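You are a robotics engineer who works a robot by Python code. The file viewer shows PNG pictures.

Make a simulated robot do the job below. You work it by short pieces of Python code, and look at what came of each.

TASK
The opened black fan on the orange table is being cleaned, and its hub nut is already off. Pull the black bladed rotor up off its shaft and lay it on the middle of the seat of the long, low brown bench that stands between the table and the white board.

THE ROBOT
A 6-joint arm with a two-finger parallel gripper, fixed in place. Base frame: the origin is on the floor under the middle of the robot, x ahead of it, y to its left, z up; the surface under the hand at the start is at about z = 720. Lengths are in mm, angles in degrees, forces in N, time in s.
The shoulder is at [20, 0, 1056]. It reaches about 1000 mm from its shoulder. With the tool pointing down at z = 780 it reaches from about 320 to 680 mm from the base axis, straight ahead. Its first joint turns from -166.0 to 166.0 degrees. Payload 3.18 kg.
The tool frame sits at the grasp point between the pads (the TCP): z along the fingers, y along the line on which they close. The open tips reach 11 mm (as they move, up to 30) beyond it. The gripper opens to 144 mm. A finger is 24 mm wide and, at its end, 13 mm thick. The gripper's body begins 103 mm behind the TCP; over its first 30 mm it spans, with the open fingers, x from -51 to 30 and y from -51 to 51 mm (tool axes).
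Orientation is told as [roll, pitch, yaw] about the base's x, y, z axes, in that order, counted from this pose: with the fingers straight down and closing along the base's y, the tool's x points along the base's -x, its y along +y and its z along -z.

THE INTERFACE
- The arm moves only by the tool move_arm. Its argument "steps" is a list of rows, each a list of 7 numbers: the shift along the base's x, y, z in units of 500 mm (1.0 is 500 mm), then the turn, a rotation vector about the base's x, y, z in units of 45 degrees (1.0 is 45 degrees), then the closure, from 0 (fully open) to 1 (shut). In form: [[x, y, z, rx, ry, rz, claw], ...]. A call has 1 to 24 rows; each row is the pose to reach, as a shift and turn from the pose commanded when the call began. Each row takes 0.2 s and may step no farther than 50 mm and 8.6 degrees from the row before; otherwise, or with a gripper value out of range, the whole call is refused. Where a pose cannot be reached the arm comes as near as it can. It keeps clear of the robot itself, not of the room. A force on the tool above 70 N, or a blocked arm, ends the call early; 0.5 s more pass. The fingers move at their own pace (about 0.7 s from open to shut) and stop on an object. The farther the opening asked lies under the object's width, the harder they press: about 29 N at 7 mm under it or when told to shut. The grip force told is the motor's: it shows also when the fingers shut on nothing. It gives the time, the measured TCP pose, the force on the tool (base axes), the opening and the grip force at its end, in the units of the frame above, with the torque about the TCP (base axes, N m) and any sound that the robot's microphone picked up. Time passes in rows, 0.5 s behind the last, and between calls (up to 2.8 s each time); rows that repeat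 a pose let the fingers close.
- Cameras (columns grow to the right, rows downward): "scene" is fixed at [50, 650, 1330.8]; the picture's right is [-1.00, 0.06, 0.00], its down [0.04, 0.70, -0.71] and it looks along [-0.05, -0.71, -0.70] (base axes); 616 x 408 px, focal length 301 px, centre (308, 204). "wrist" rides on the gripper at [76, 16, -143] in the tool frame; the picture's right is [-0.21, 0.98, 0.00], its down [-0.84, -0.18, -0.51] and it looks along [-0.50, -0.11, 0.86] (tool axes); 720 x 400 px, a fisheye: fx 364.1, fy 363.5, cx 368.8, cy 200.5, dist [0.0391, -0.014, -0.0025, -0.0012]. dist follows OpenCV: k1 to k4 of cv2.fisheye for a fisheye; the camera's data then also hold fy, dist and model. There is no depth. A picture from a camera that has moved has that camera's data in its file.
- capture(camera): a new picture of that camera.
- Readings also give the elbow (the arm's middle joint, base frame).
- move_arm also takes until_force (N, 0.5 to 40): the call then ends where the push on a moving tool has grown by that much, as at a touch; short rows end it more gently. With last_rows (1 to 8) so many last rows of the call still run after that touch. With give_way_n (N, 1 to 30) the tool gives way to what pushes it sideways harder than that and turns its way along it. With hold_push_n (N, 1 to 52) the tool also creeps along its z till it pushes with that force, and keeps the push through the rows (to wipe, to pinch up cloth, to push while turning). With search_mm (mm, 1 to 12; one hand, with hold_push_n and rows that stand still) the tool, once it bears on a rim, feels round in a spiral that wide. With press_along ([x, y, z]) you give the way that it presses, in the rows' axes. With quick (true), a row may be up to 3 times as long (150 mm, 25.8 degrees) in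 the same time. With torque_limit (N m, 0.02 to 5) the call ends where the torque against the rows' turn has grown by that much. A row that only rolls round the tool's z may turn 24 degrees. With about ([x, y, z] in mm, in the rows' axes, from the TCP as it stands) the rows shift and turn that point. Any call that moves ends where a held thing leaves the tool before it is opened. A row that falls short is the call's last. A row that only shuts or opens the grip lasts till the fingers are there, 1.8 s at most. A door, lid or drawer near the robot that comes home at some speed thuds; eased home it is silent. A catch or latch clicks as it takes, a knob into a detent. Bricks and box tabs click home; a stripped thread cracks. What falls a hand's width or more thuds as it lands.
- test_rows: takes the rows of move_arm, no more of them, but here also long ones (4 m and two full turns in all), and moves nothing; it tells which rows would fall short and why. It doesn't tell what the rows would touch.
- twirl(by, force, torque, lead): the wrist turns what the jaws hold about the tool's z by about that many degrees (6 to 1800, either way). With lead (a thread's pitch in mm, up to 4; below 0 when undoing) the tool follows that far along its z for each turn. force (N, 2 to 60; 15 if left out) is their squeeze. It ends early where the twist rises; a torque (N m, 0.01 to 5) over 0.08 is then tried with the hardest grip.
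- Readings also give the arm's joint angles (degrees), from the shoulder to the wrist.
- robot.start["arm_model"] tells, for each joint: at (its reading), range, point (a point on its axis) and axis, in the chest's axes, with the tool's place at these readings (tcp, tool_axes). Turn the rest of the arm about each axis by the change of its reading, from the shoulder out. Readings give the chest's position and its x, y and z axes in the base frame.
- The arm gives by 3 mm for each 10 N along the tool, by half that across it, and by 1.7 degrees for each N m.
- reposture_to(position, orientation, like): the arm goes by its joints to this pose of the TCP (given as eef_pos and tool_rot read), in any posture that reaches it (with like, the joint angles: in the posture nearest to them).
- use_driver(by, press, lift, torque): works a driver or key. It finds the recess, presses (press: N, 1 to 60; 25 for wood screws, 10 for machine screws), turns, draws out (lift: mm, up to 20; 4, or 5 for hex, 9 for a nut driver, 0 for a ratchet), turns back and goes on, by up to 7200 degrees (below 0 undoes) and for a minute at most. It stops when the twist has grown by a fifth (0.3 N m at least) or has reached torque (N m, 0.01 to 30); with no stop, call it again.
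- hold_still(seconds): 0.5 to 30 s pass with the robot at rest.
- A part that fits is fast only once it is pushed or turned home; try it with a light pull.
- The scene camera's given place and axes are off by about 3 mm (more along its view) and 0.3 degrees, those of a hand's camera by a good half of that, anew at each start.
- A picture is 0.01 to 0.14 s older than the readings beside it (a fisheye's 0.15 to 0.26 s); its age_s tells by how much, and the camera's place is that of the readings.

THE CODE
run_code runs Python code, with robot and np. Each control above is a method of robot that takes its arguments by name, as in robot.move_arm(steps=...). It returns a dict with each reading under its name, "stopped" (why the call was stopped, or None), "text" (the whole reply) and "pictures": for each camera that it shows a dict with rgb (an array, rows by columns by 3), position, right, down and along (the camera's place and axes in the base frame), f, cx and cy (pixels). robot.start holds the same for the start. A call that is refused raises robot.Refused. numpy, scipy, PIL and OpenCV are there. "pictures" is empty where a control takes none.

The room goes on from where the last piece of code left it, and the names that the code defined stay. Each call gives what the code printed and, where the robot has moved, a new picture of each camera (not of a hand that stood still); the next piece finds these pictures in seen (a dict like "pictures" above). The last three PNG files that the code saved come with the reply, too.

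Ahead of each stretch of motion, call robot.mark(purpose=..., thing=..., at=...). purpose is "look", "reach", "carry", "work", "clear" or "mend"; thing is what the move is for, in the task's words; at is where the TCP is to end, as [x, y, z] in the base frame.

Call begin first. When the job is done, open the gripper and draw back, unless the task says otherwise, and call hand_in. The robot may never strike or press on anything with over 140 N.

Request:
begin()

```text
The code runs in /workdir/runs/start0.
clock: 0.0
eef_pos: [354.4, -54.8, 991.8]
tool_rot: [0.0, 0.0, 0.0]
force: [0.2, -0.3, 0.1]
torque: [0.0, -0.01, -0.04]
gripper_width: 143.7
grasp_force: 0.1
joint angles: [9.2, 3.0, 0.0, 127.6, 0.0, 49.4, -9.2]
elbow: [77.3, -6.7, 1448.1]
chest position: [0.6, -0.1, 1056.0]
chest axes: [[1.0, 0.0, 0.0], [0.0, 1.0, 0.0], [0.0, 0.0, 1.0]]
at 0 s; pictures: scene, wrist
```

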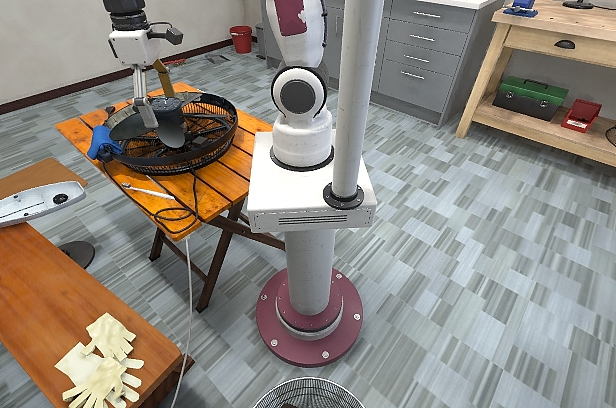

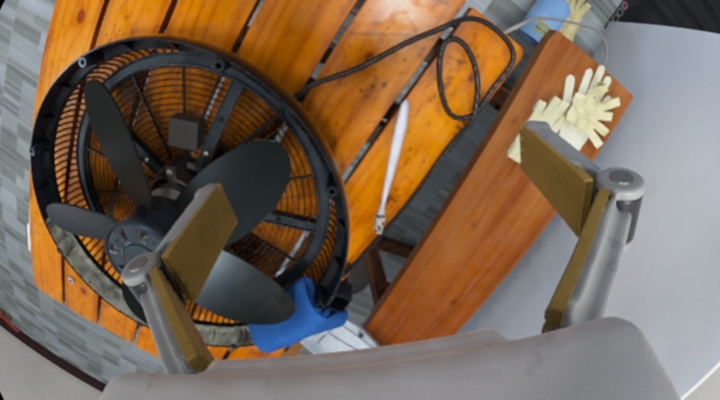

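```python
from PIL import Image
import cv2
s=robot.start
print(s.keys())
print(s['arm_model'])
for k,p in s['pictures'].items():
    print(k,{a:b for a,b in p.items() if a!='rgb'})
sc=s['pictures']['scene']; wr=s['pictures']['wrist']
Image.fromarray(sc['rgb']).resize((1848,1224),Image.LANCZOS).save('sc.png')
Image.fromarray(wr['rgb']).resize((1800,1000),Image.LANCZOS).save('wr.png')
Image.fromarray(sc['rgb'][40:240,40:280]).resize((1440,1200),Image.LANCZOS).save('sc2.png')
```

```text
dict_keys(['stopped', 'text', 'clock', 'eef_pos', 'tool_rot', 'force', 'torque', 'gripper_width', 'grasp_force', 'joint angles', 'elbow', 'chest position', 'chest axes', 'pictures', 'arm_model'])
{'at': [9.24, 2.96, 0.0, 127.59, -0.01, 49.43, -9.24], 'range': [[-164.0, 164.0], [-84.0, 118.0], [0.0, 0.0], [2.0, 147.0], [-164.0, 164.0], [-115.0, 55.0], [-172.0, 172.0]], 'point': [[20.0, 0.0, -168.4], [20.0, 0.0, 0.0], [26.0, -1.0, 117.9], [77.8, -9.4, 391.0], [183.1, -26.5, 350.1], [354.7, -54.5, 201.3], [354.8, -54.5, 131.3]], 'axis': [[0.0, 0.0, -1.0], [0.1607, 0.987, 0.0], [0.0, 0.0, 0.0], [0.1607, 0.987, 0.0], [0.75, -0.1221, -0.65], [0.1606, 0.987, -0.0001], [0.0004, -0.0002, -1.0]], 'slides': [False, False, False, False, False, False, False], 'tcp': [354.8, -54.5, -64.7], 'tool_axes': [[-1.0, 0.0, -0.0004], [0.0, 1.0, -0.0002], [0.0004, -0.0002, -1.0]]}
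scene {'position': array([  50. ,  650. , 1330.8]), 'right': array([-0.998 ,  0.0638,  0.    ]), 'down': array([ 0.0447,  0.6988, -0.7139]), 'along': array([-0.0456, -0.7125, -0.7002]), 'f': 300.8, 'cx': 308.0, 'cy': 204.0, 'age_s': 0.066}
wrist {'position': array([ 278.4,  -37.9, 1133.2]), 'right': array([0.2085, 0.978 , 0.    ]), 'down': array([ 0.8421, -0.1795,  0.5085]), 'along': array([ 0.4974, -0.106 , -0.861 ]), 'f': 364.1, 'cx': 368.8, 'cy': 200.5, 'fy': 363.5, 'dist': array([ 0.0391, -0.014 , -0.0025, -0.0012]), 'model': 'fisheye', 'age_s': 0.18}
at 0 s; pictures: sc.png, wr.png, sc2.png
```

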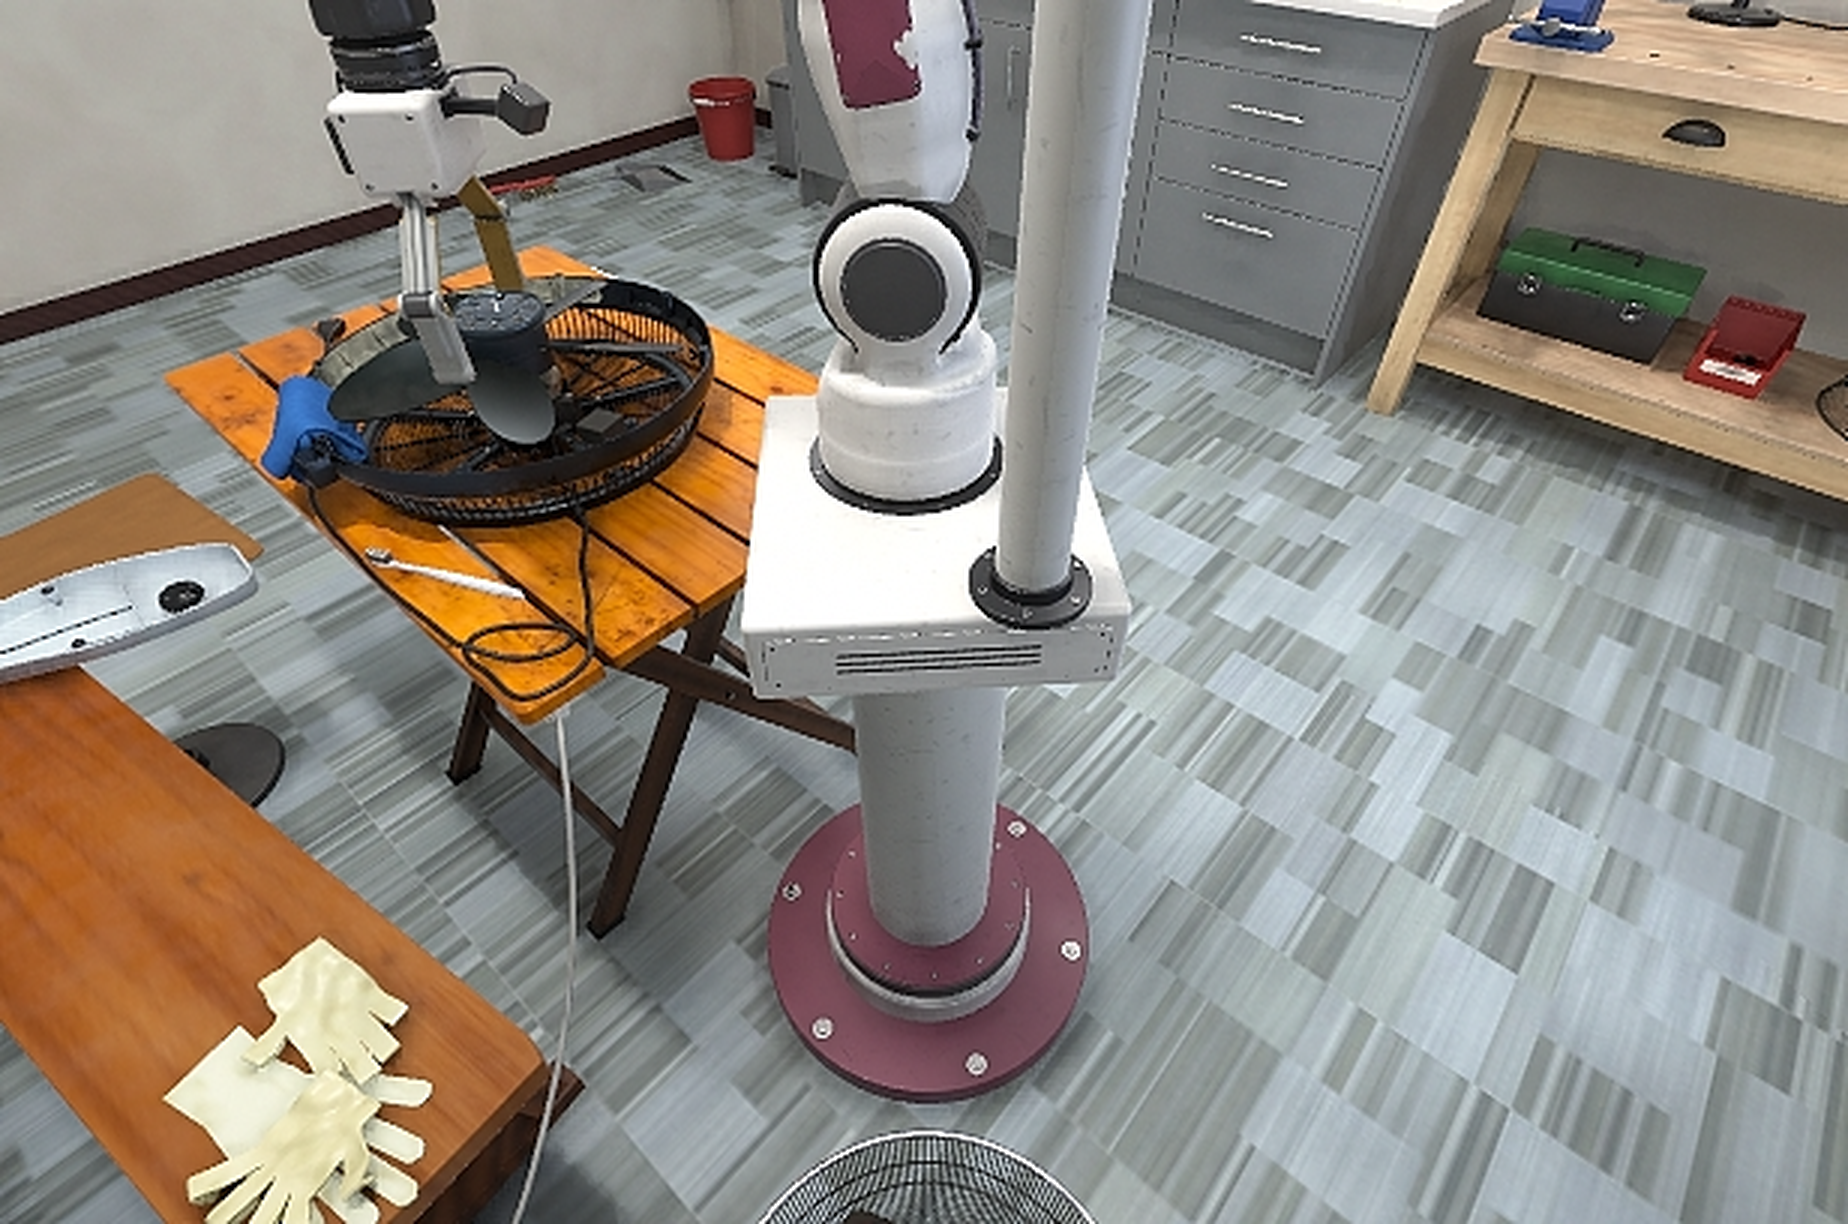

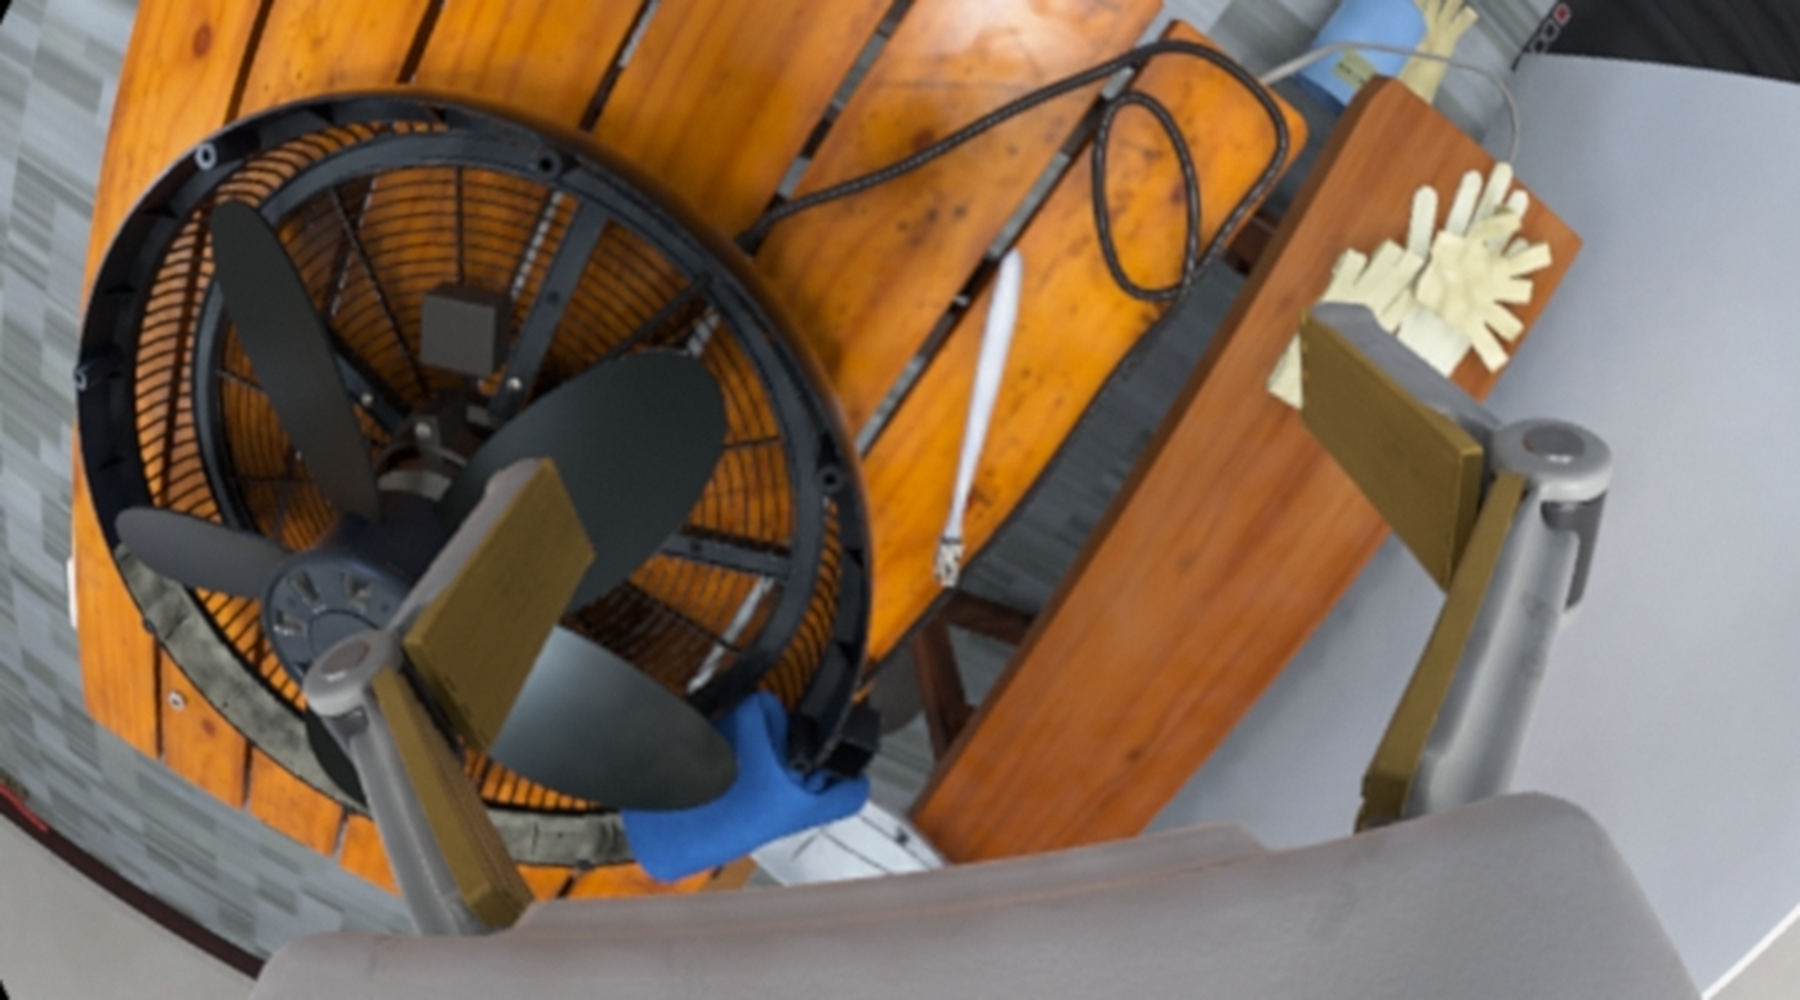

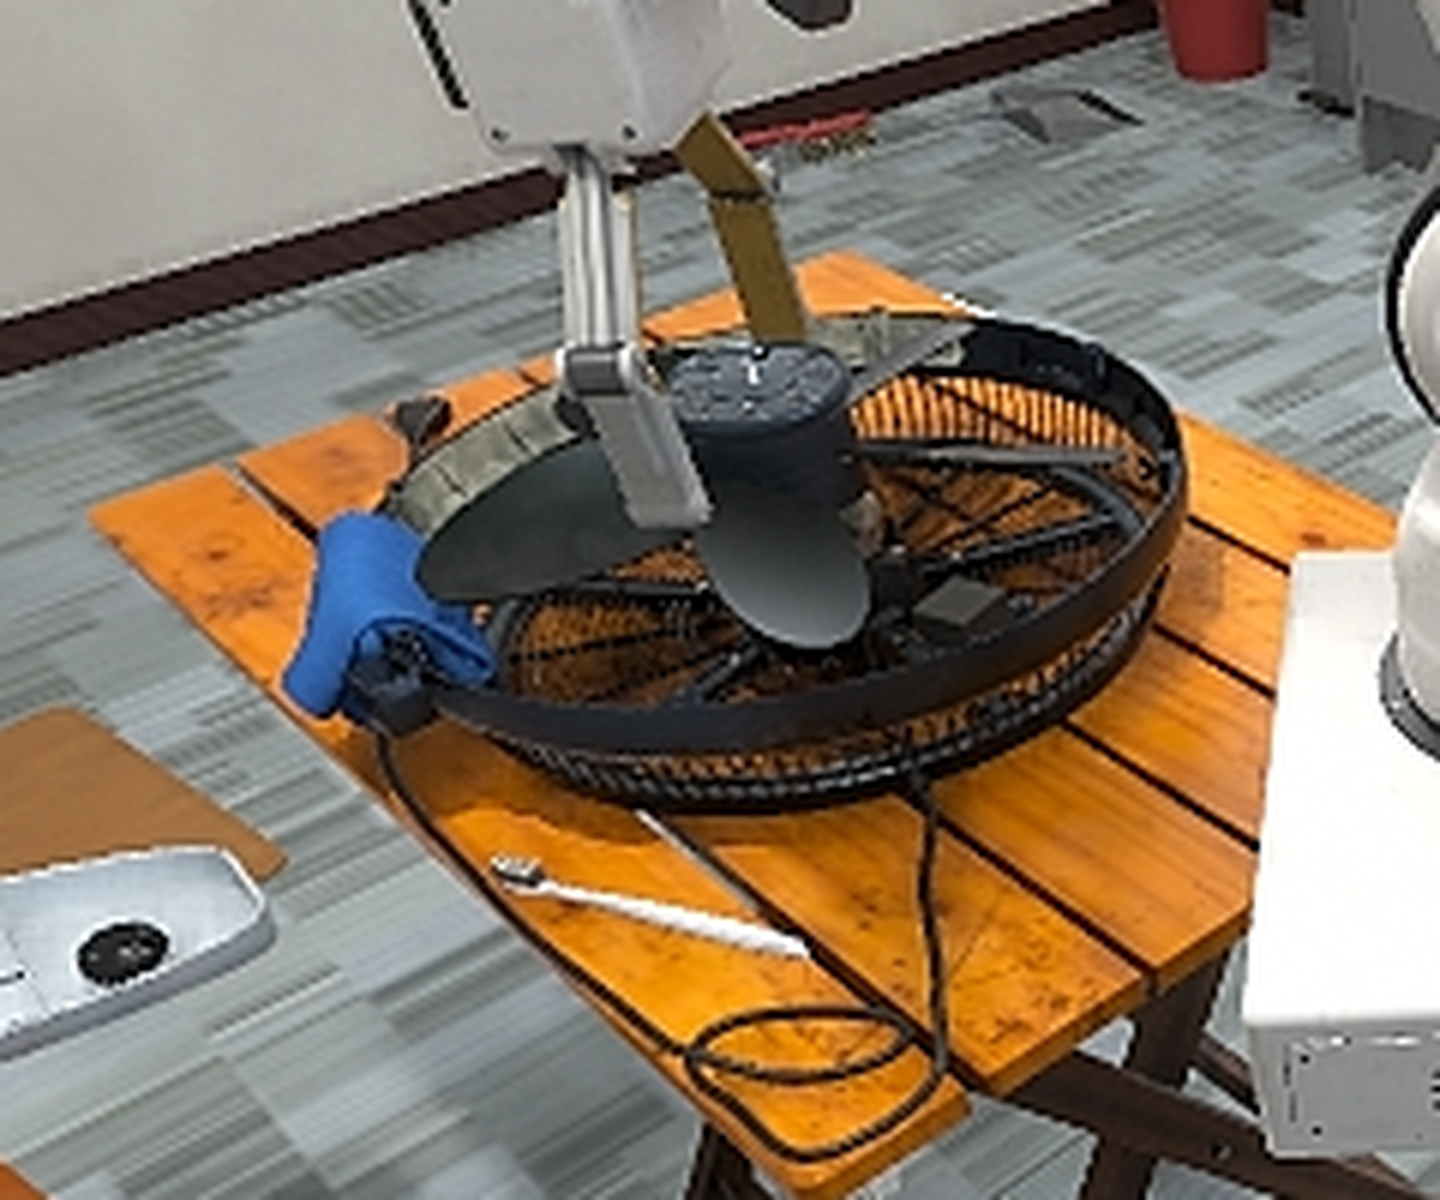

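```python
def ray(p,u,v):
    if p.get('model')=='fisheye':
        x=(u-p['cx'])/p['f']; y=(v-p['cy'])/p['fy']
        td=np.hypot(x,y); t=td; k=p['dist']
        for _ in range(30):
            g=t*(1+k[0]*t**2+k[1]*t**4+k[2]*t**6+k[3]*t**8)-td
            dg=1+3*k[0]*t**2+5*k[1]*t**4+7*k[2]*t**6+9*k[3]*t**8
            t-=g/dg
        d=np.array([np.sin(t)*x/td,np.sin(t)*y/td,np.cos(t)])
    else:
        d=np.array([(u-p['cx'])/p['f'],(v-p['cy'])/p['f'],1.])
    w=d[0]*np.array(p['right'])+d[1]*np.array(p['down'])+d[2]*np.array(p['along'])
    return np.array(p['position'],float),w/np.linalg.norm(w)
def proj(p,X):
    X=np.atleast_2d(np.array(X,float))-p['position']
    x=X@p['right'];y=X@p['down'];z=X@p['along']
    if p.get('model')=='fisheye':
        r=np.hypot(x,y);t=np.arctan2(r,z);k=p['dist']
        td=t*(1+k[0]*t**2+k[1]*t**4+k[2]*t**6+k[3]*t**8)
        return np.c_[p['cx']+p['f']*td*x/r,p['cy']+p['fy']*td*y/r]
    return np.c_[p['cx']+p['f']*x/z,p['cy']+p['f']*y/z]
def atz(p,u,v,z):
    o,d=ray(p,u,v); return o+d*(z-o[2])/d[2]
def tri(*obs):
    A=np.zeros((3,3));b=np.zeros(3);rs=[]
    for p,u,v in obs:
        o,d=ray(p,u,v);M=np.eye(3)-np.outer(d,d);A+=M;b+=M@o;rs.append((o,M))
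    X=np.linalg.solve(A,b)
    return X.round(1),[round(float(np.linalg.norm(M@(X-o))),1) for o,M in rs]
def crop(p,x0,y0,x1,y1,k,name,gamma=1.0,pts=None,rgb=None):
    from PIL import ImageDraw
    a=(p['rgb'] if rgb is None else rgb)[y0:y1,x0:x1].astype(float)
    a=(255*(a/255)**gamma).clip(0,255).astype(np.uint8)
    im=Image.fromarray(a).resize(((x1-x0)*k,(y1-y0)*k),Image.BICUBIC)
    d=ImageDraw.Draw(im)
    st=10 if (x1-x0)<=200 else 50
    for x in range((x0//st+1)*st,x1,st):
        X=(x-x0+.5)*k; d.line([(X,0),(X,8)],fill=(0,255,0)); d.text((X+2,8),str(x),fill=(0,255,0))
    for y in range((y0//st+1)*st,y1,st):
        Y=(y-y0+.5)*k; d.line([(0,Y),(8,Y)],fill=(0,255,0)); d.text((10,Y-5),str(y),fill=(0,255,0))
    if pts is not None:
        for u,v in pts:
            X=(u-x0+.5)*k;Y=(v-y0+.5)*k
            d.ellipse([X-2,Y-2,X+2,Y+2],fill=(255,0,0))
    im.save(name)
def avg(cam,n=5):
    ps=[robot.capture(camera=cam) for _ in range(n)]
    ps=[q['pictures'][cam] for q in ps]
    p=dict(ps[-1]); p['rgb']=np.mean([q['rgb'].astype(float) for q in ps],0).round().astype(np.uint8)
    return p
sc0=avg('scene',3); wr0=avg('wrist',3)
crop(sc0,130,80,210,150,16,'a.png',0.7)
crop(wr0,80,180,200,310,9,'b.png',0.7)
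print(sc0['position'],wr0['position'])
```

```text
[  50.   650.  1330.8] [ 278.4  -37.9 1133.2]
at 0 s; pictures: a.png, b.png
```

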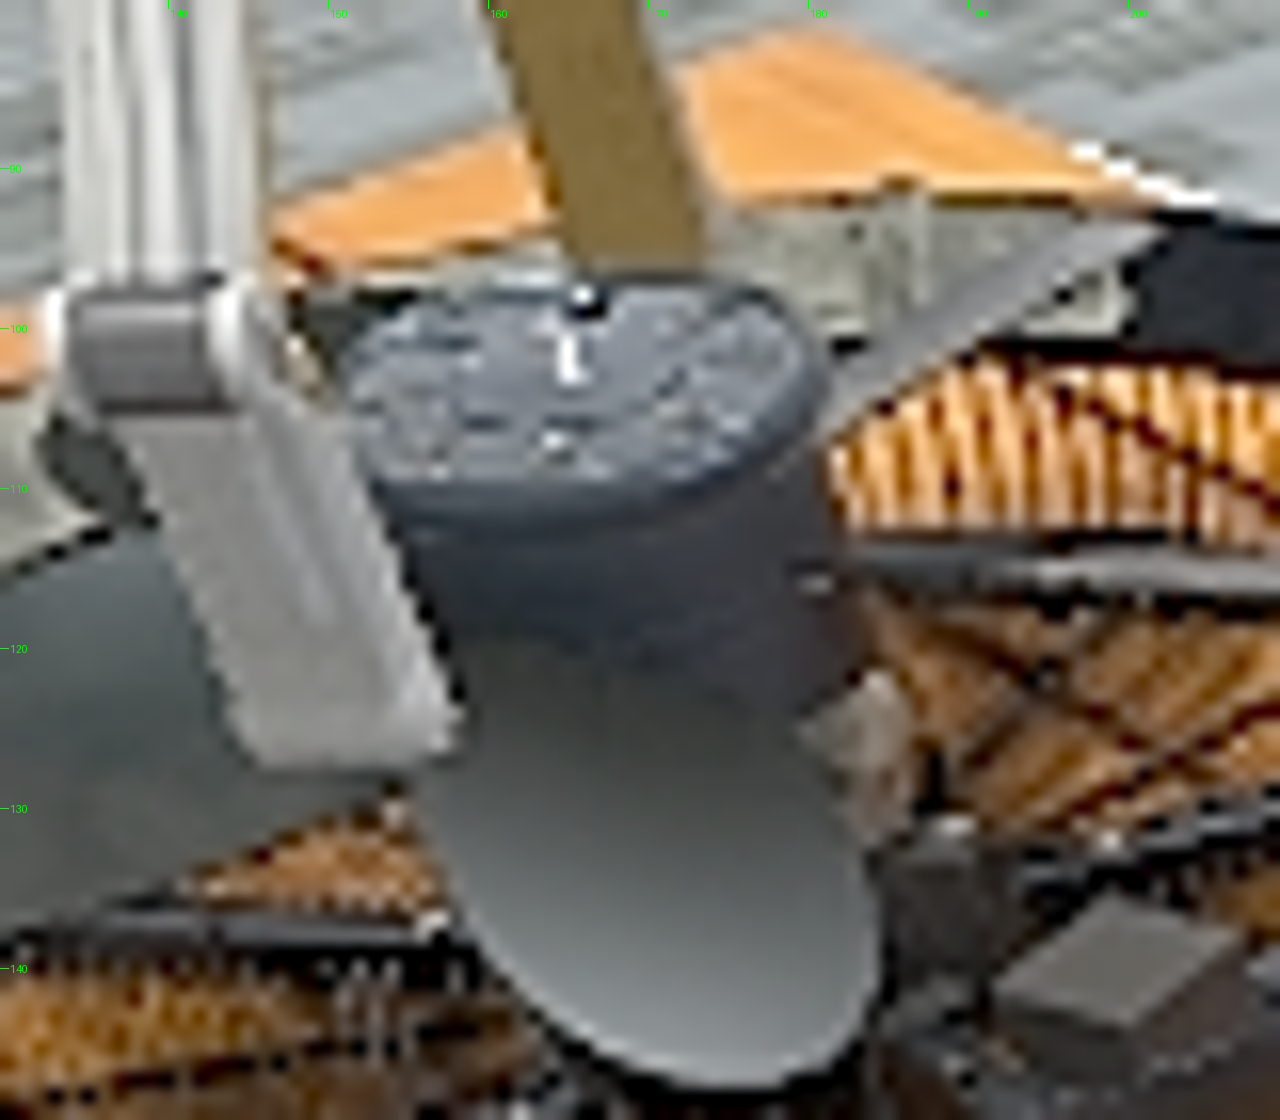

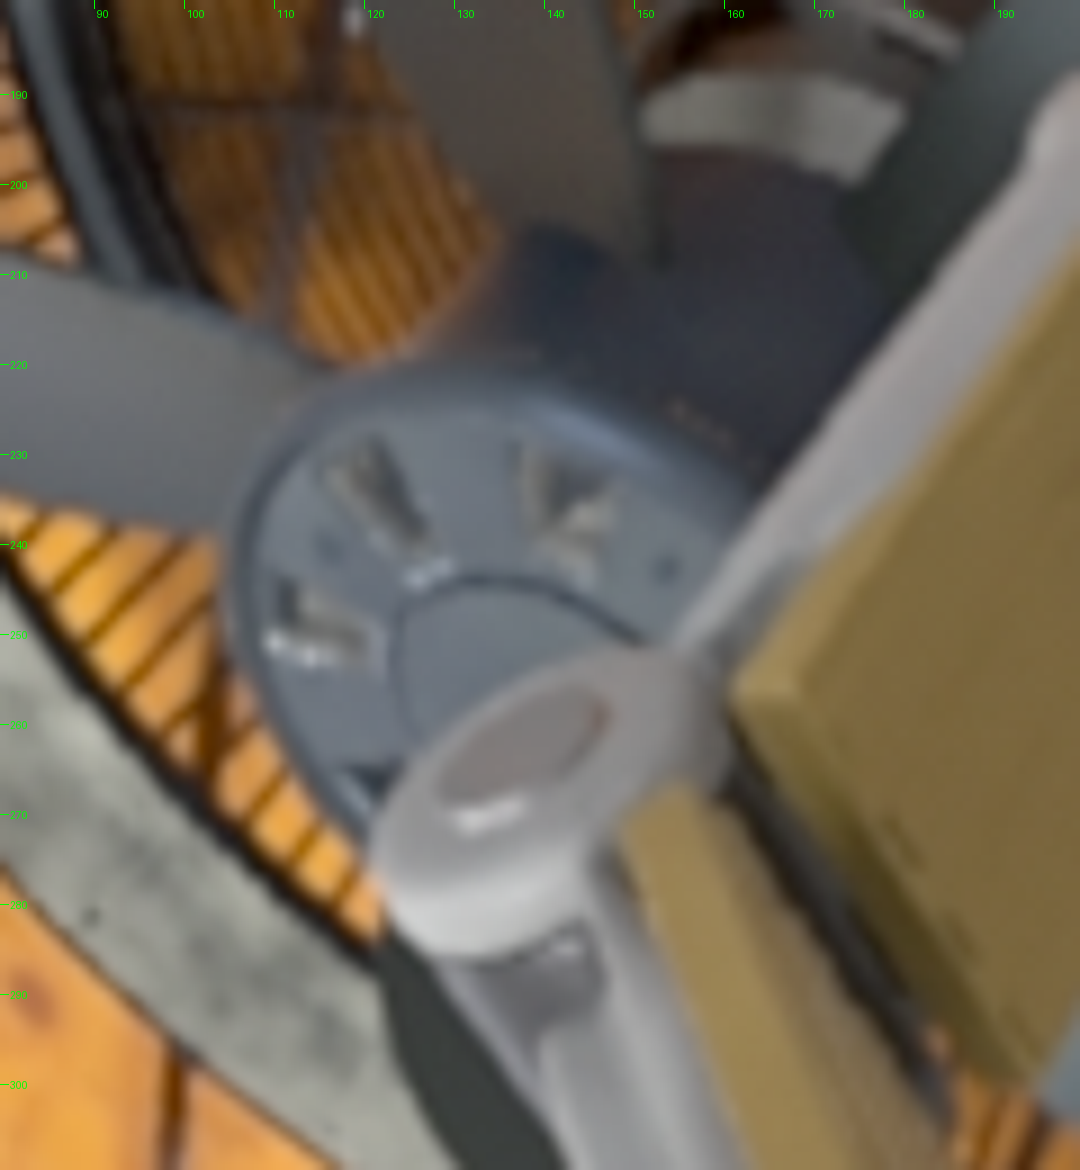

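```python
from scipy.optimize import least_squares
S=[(151,103),(156,97.8),(166,96.5),(175,96.7),(181.5,102),(179,107),(171,111),(161,112.3)]
W=[(104.5,245),(108,232),(116,223.5),(130,220),(145,222.5),(160,232),(107,258),(114,271),(121,278)]
def fitc(obs,x0):
    def res(x):
        a=np.linspace(0,2*np.pi,1441)
        C=np.c_[x[0]+x[3]*np.cos(a),x[1]+x[3]*np.sin(a),np.full_like(a,x[2])]
        out=[]
        for p,P in obs:
            q=proj(p,C)
            for u in P:
                out.append(cv2.pointPolygonTest(q.astype(np.float32),(float(u[0]),float(u[1])),True))
        return out
    r=least_squares(res,x0,diff_step=1e-3)
    return r.x.round(1),np.round(r.fun,1)
print(tri((sc0,166,104),(wr0,139,257)))
print(fitc([(sc0,S),(wr0,W)],[430,-240,900,45]))
crop(sc0,0,150,220,408,6,'a.png',0.8)
crop(wr0,290,0,660,370,4,'b.png',0.8)
```

```text
(array([ 461.3, -339.8,  859.5]), [5.6, 5.6])
(array([ 458.1, -320.4,  871.4,   56.5]), array([ 1. , -1.1,  0.1,  0.5,  2.2,  0.2, -0.6, -0.5, -0.1,  0.6, -0.1,
       -0.8, -1.1,  1.1, -0.5, -0.6,  0.4]))
at 0 s; pictures: a.png, b.png
```

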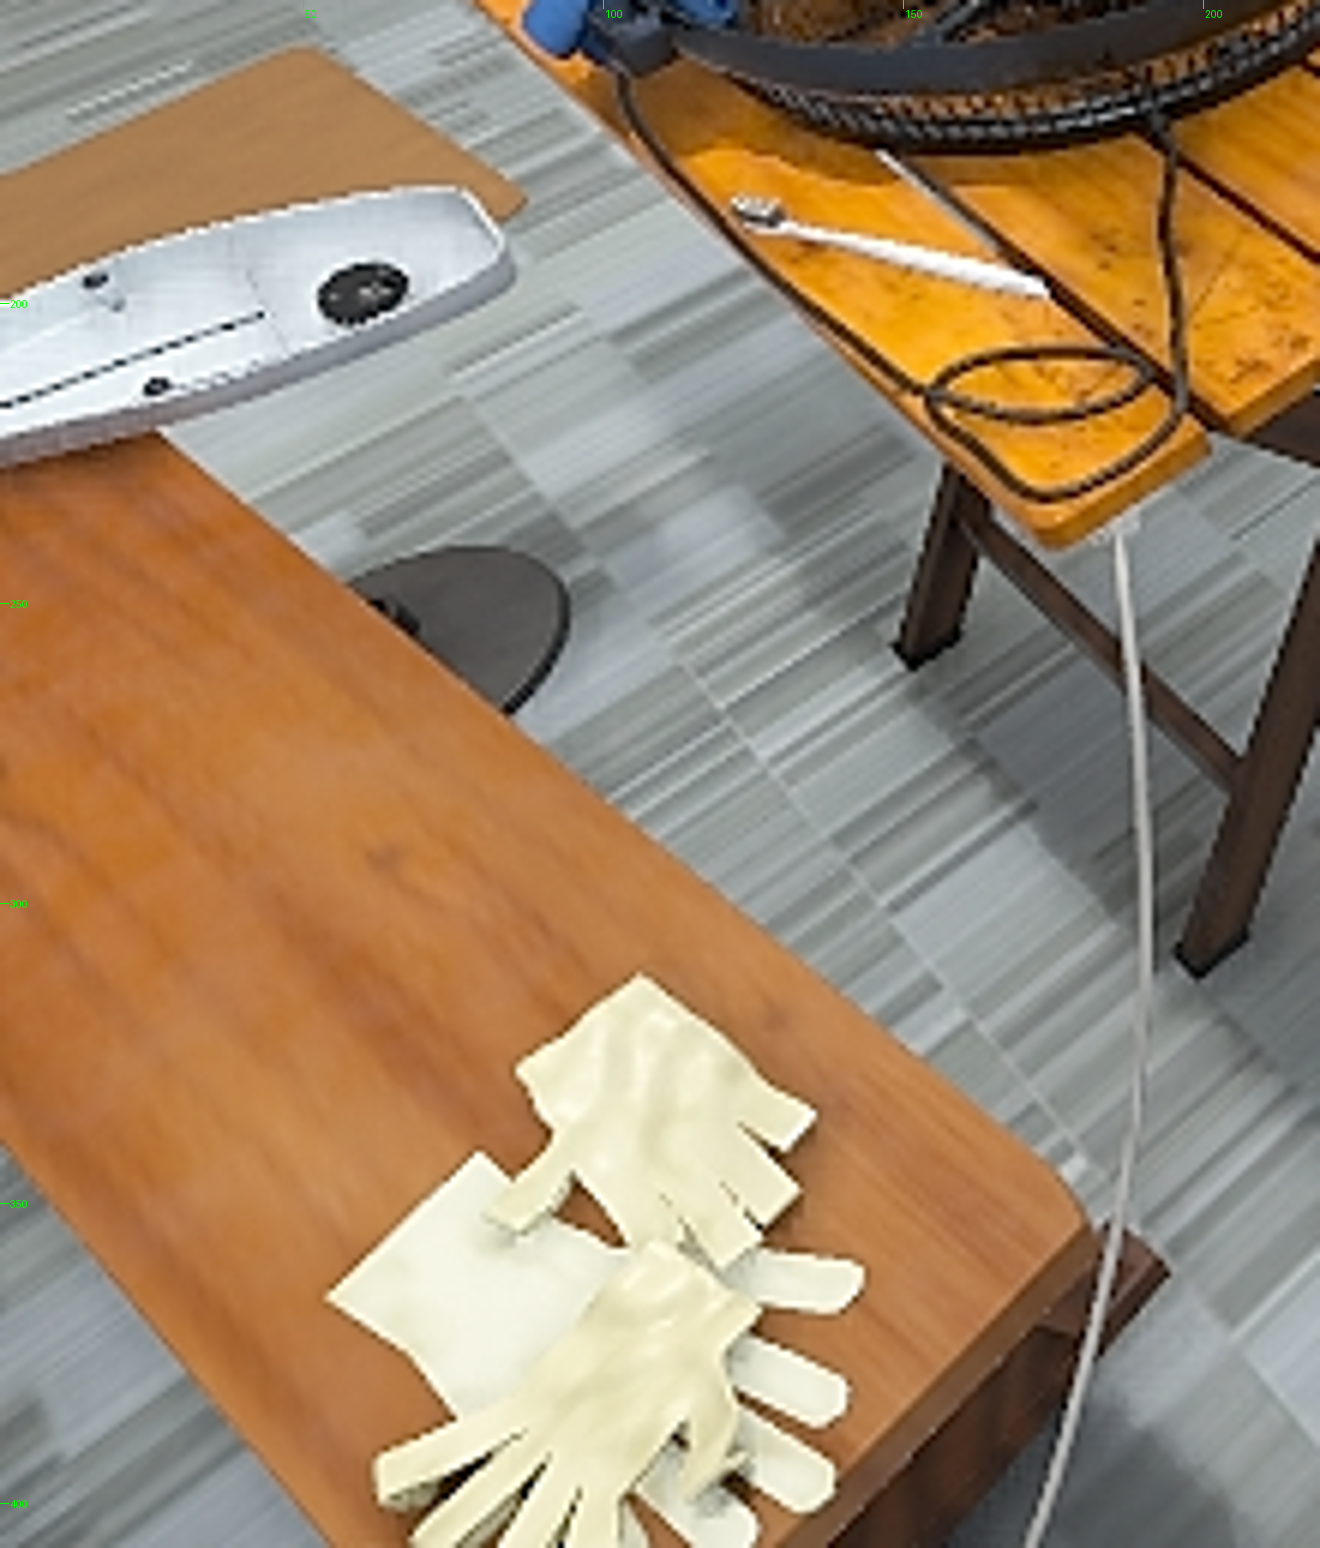

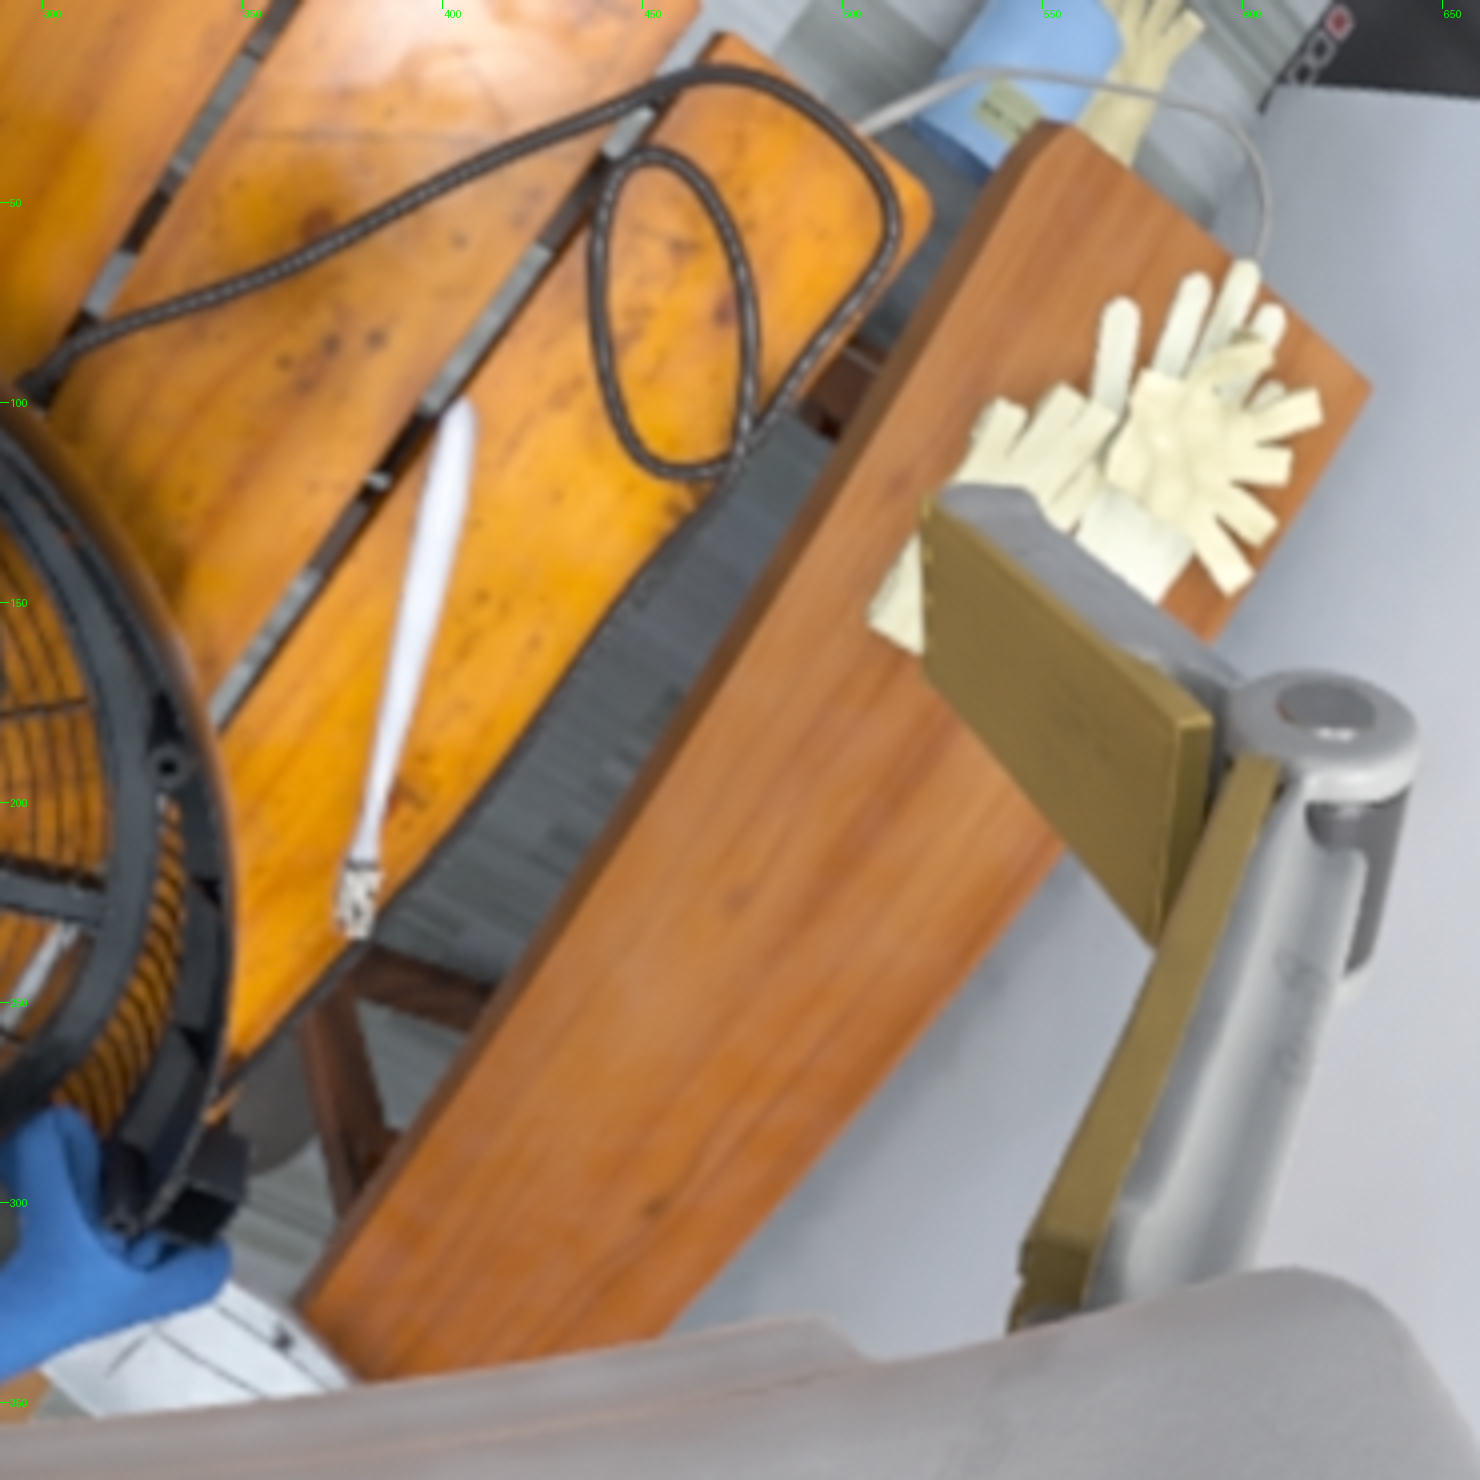

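```python
for n,a,b in [('knot',(63.5,292),(474,224)),('knot2',(129,319.5),(512,122)),('glove',(107,312),(506.5,155)),('tip',(143.5,363),(570,73.5)),('corner',(181,353),(557,30.5)),('table',(174,236),(522,50)),('tb',(174,198),(405,99)),('tb2',(122,183),(379,233)),('screw',(26,213.5),(360,334)),('screw',(15.5,196),(360,334))]:
    print(n,tri((sc0,*a),(wr0,*b)))
```

```text
knot (array([798.5, 106.9, 445.9]), [7.3, 7.3])
knot2 (array([561.8, 208.6, 438.7]), [5.3, 5.3])
glove (array([628.4, 187.9, 453.3]), [5.3, 5.3])
tip (array([471. , 341. , 451.3]), [6.0, 6.0])
corner (array([380. , 318.5, 444.4]), [4.6, 4.6])
table (array([360.6, 127.7, 722.8]), [5.3, 5.3])
tb (array([396.6, -18.1, 723.5]), [5.4, 5.4])
tb2 (array([567.5, -84.2, 732.6]), [4.0, 4.0])
screw (array([1100.3, -237.9,  470. ]), [7.2, 7.2])
screw (array([1026.7, -211.9,  566.6]), [35.6, 35.6])
at 0 s; pictures: none, as the robot has not moved
```

```python
from PIL import ImageDraw
def ortho(p,z,x0,x1,y0,y1,res,name,gamma=0.8,step=100,pts=None,circ=None):
    # picture: right = +x, up = +y
    xs=np.arange(x0,x1,res); ys=np.arange(y1,y0,-res)
    X,Y=np.meshgrid(xs,ys)
    P=np.c_[X.ravel(),Y.ravel(),np.full(X.size,z)]
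    q=proj(p,P).reshape(*X.shape,2).astype(np.float32)
    a=cv2.remap(p['rgb'],q[...,0],q[...,1],cv2.INTER_CUBIC)
    a=(255*(a/255.)**gamma).astype(np.uint8)
    im=Image.fromarray(a);d=ImageDraw.Draw(im)
    for x in range(int(np.ceil(x0/step))*step,x1,step):
        d.text(((x-x0)/res+2,2),str(x),fill=(0,255,0))
        for y in range(int(np.ceil(y0/step))*step,y1,step):
            u=(x-x0)/res;v=(y1-y)/res
            d.line([(u-3,v),(u+3,v)],fill=(0,255,0));d.line([(u,v-3),(u,v+3)],fill=(0,255,0))
    for y in range(int(np.ceil(y0/step))*step,y1,step):
        d.text((2,(y1-y)/res),str(y),fill=(0,255,0))
    for x,y in (pts or []):
        u=(x-x0)/res;v=(y1-y)/res; d.ellipse([u-3,v-3,u+3,v+3],fill=(255,0,0))
    for x,y,r in (circ or []):
        u=(x-x0)/res;v=(y1-y)/res;r=r/res; d.ellipse([u-r,v-r,u+r,v+r],outline=(255,0,0))
    im.save(name); return a
ortho(sc0,445,200,1600,-500,700,1.1,'a.png');ortho(wr0,445,200,1600,-500,700,1.1,'b.png');
ortho(wr0,850,200,750,-600,-50,0.5,'c.png');
```

```text
at 0 s; pictures: a.png, b.png, c.png
```

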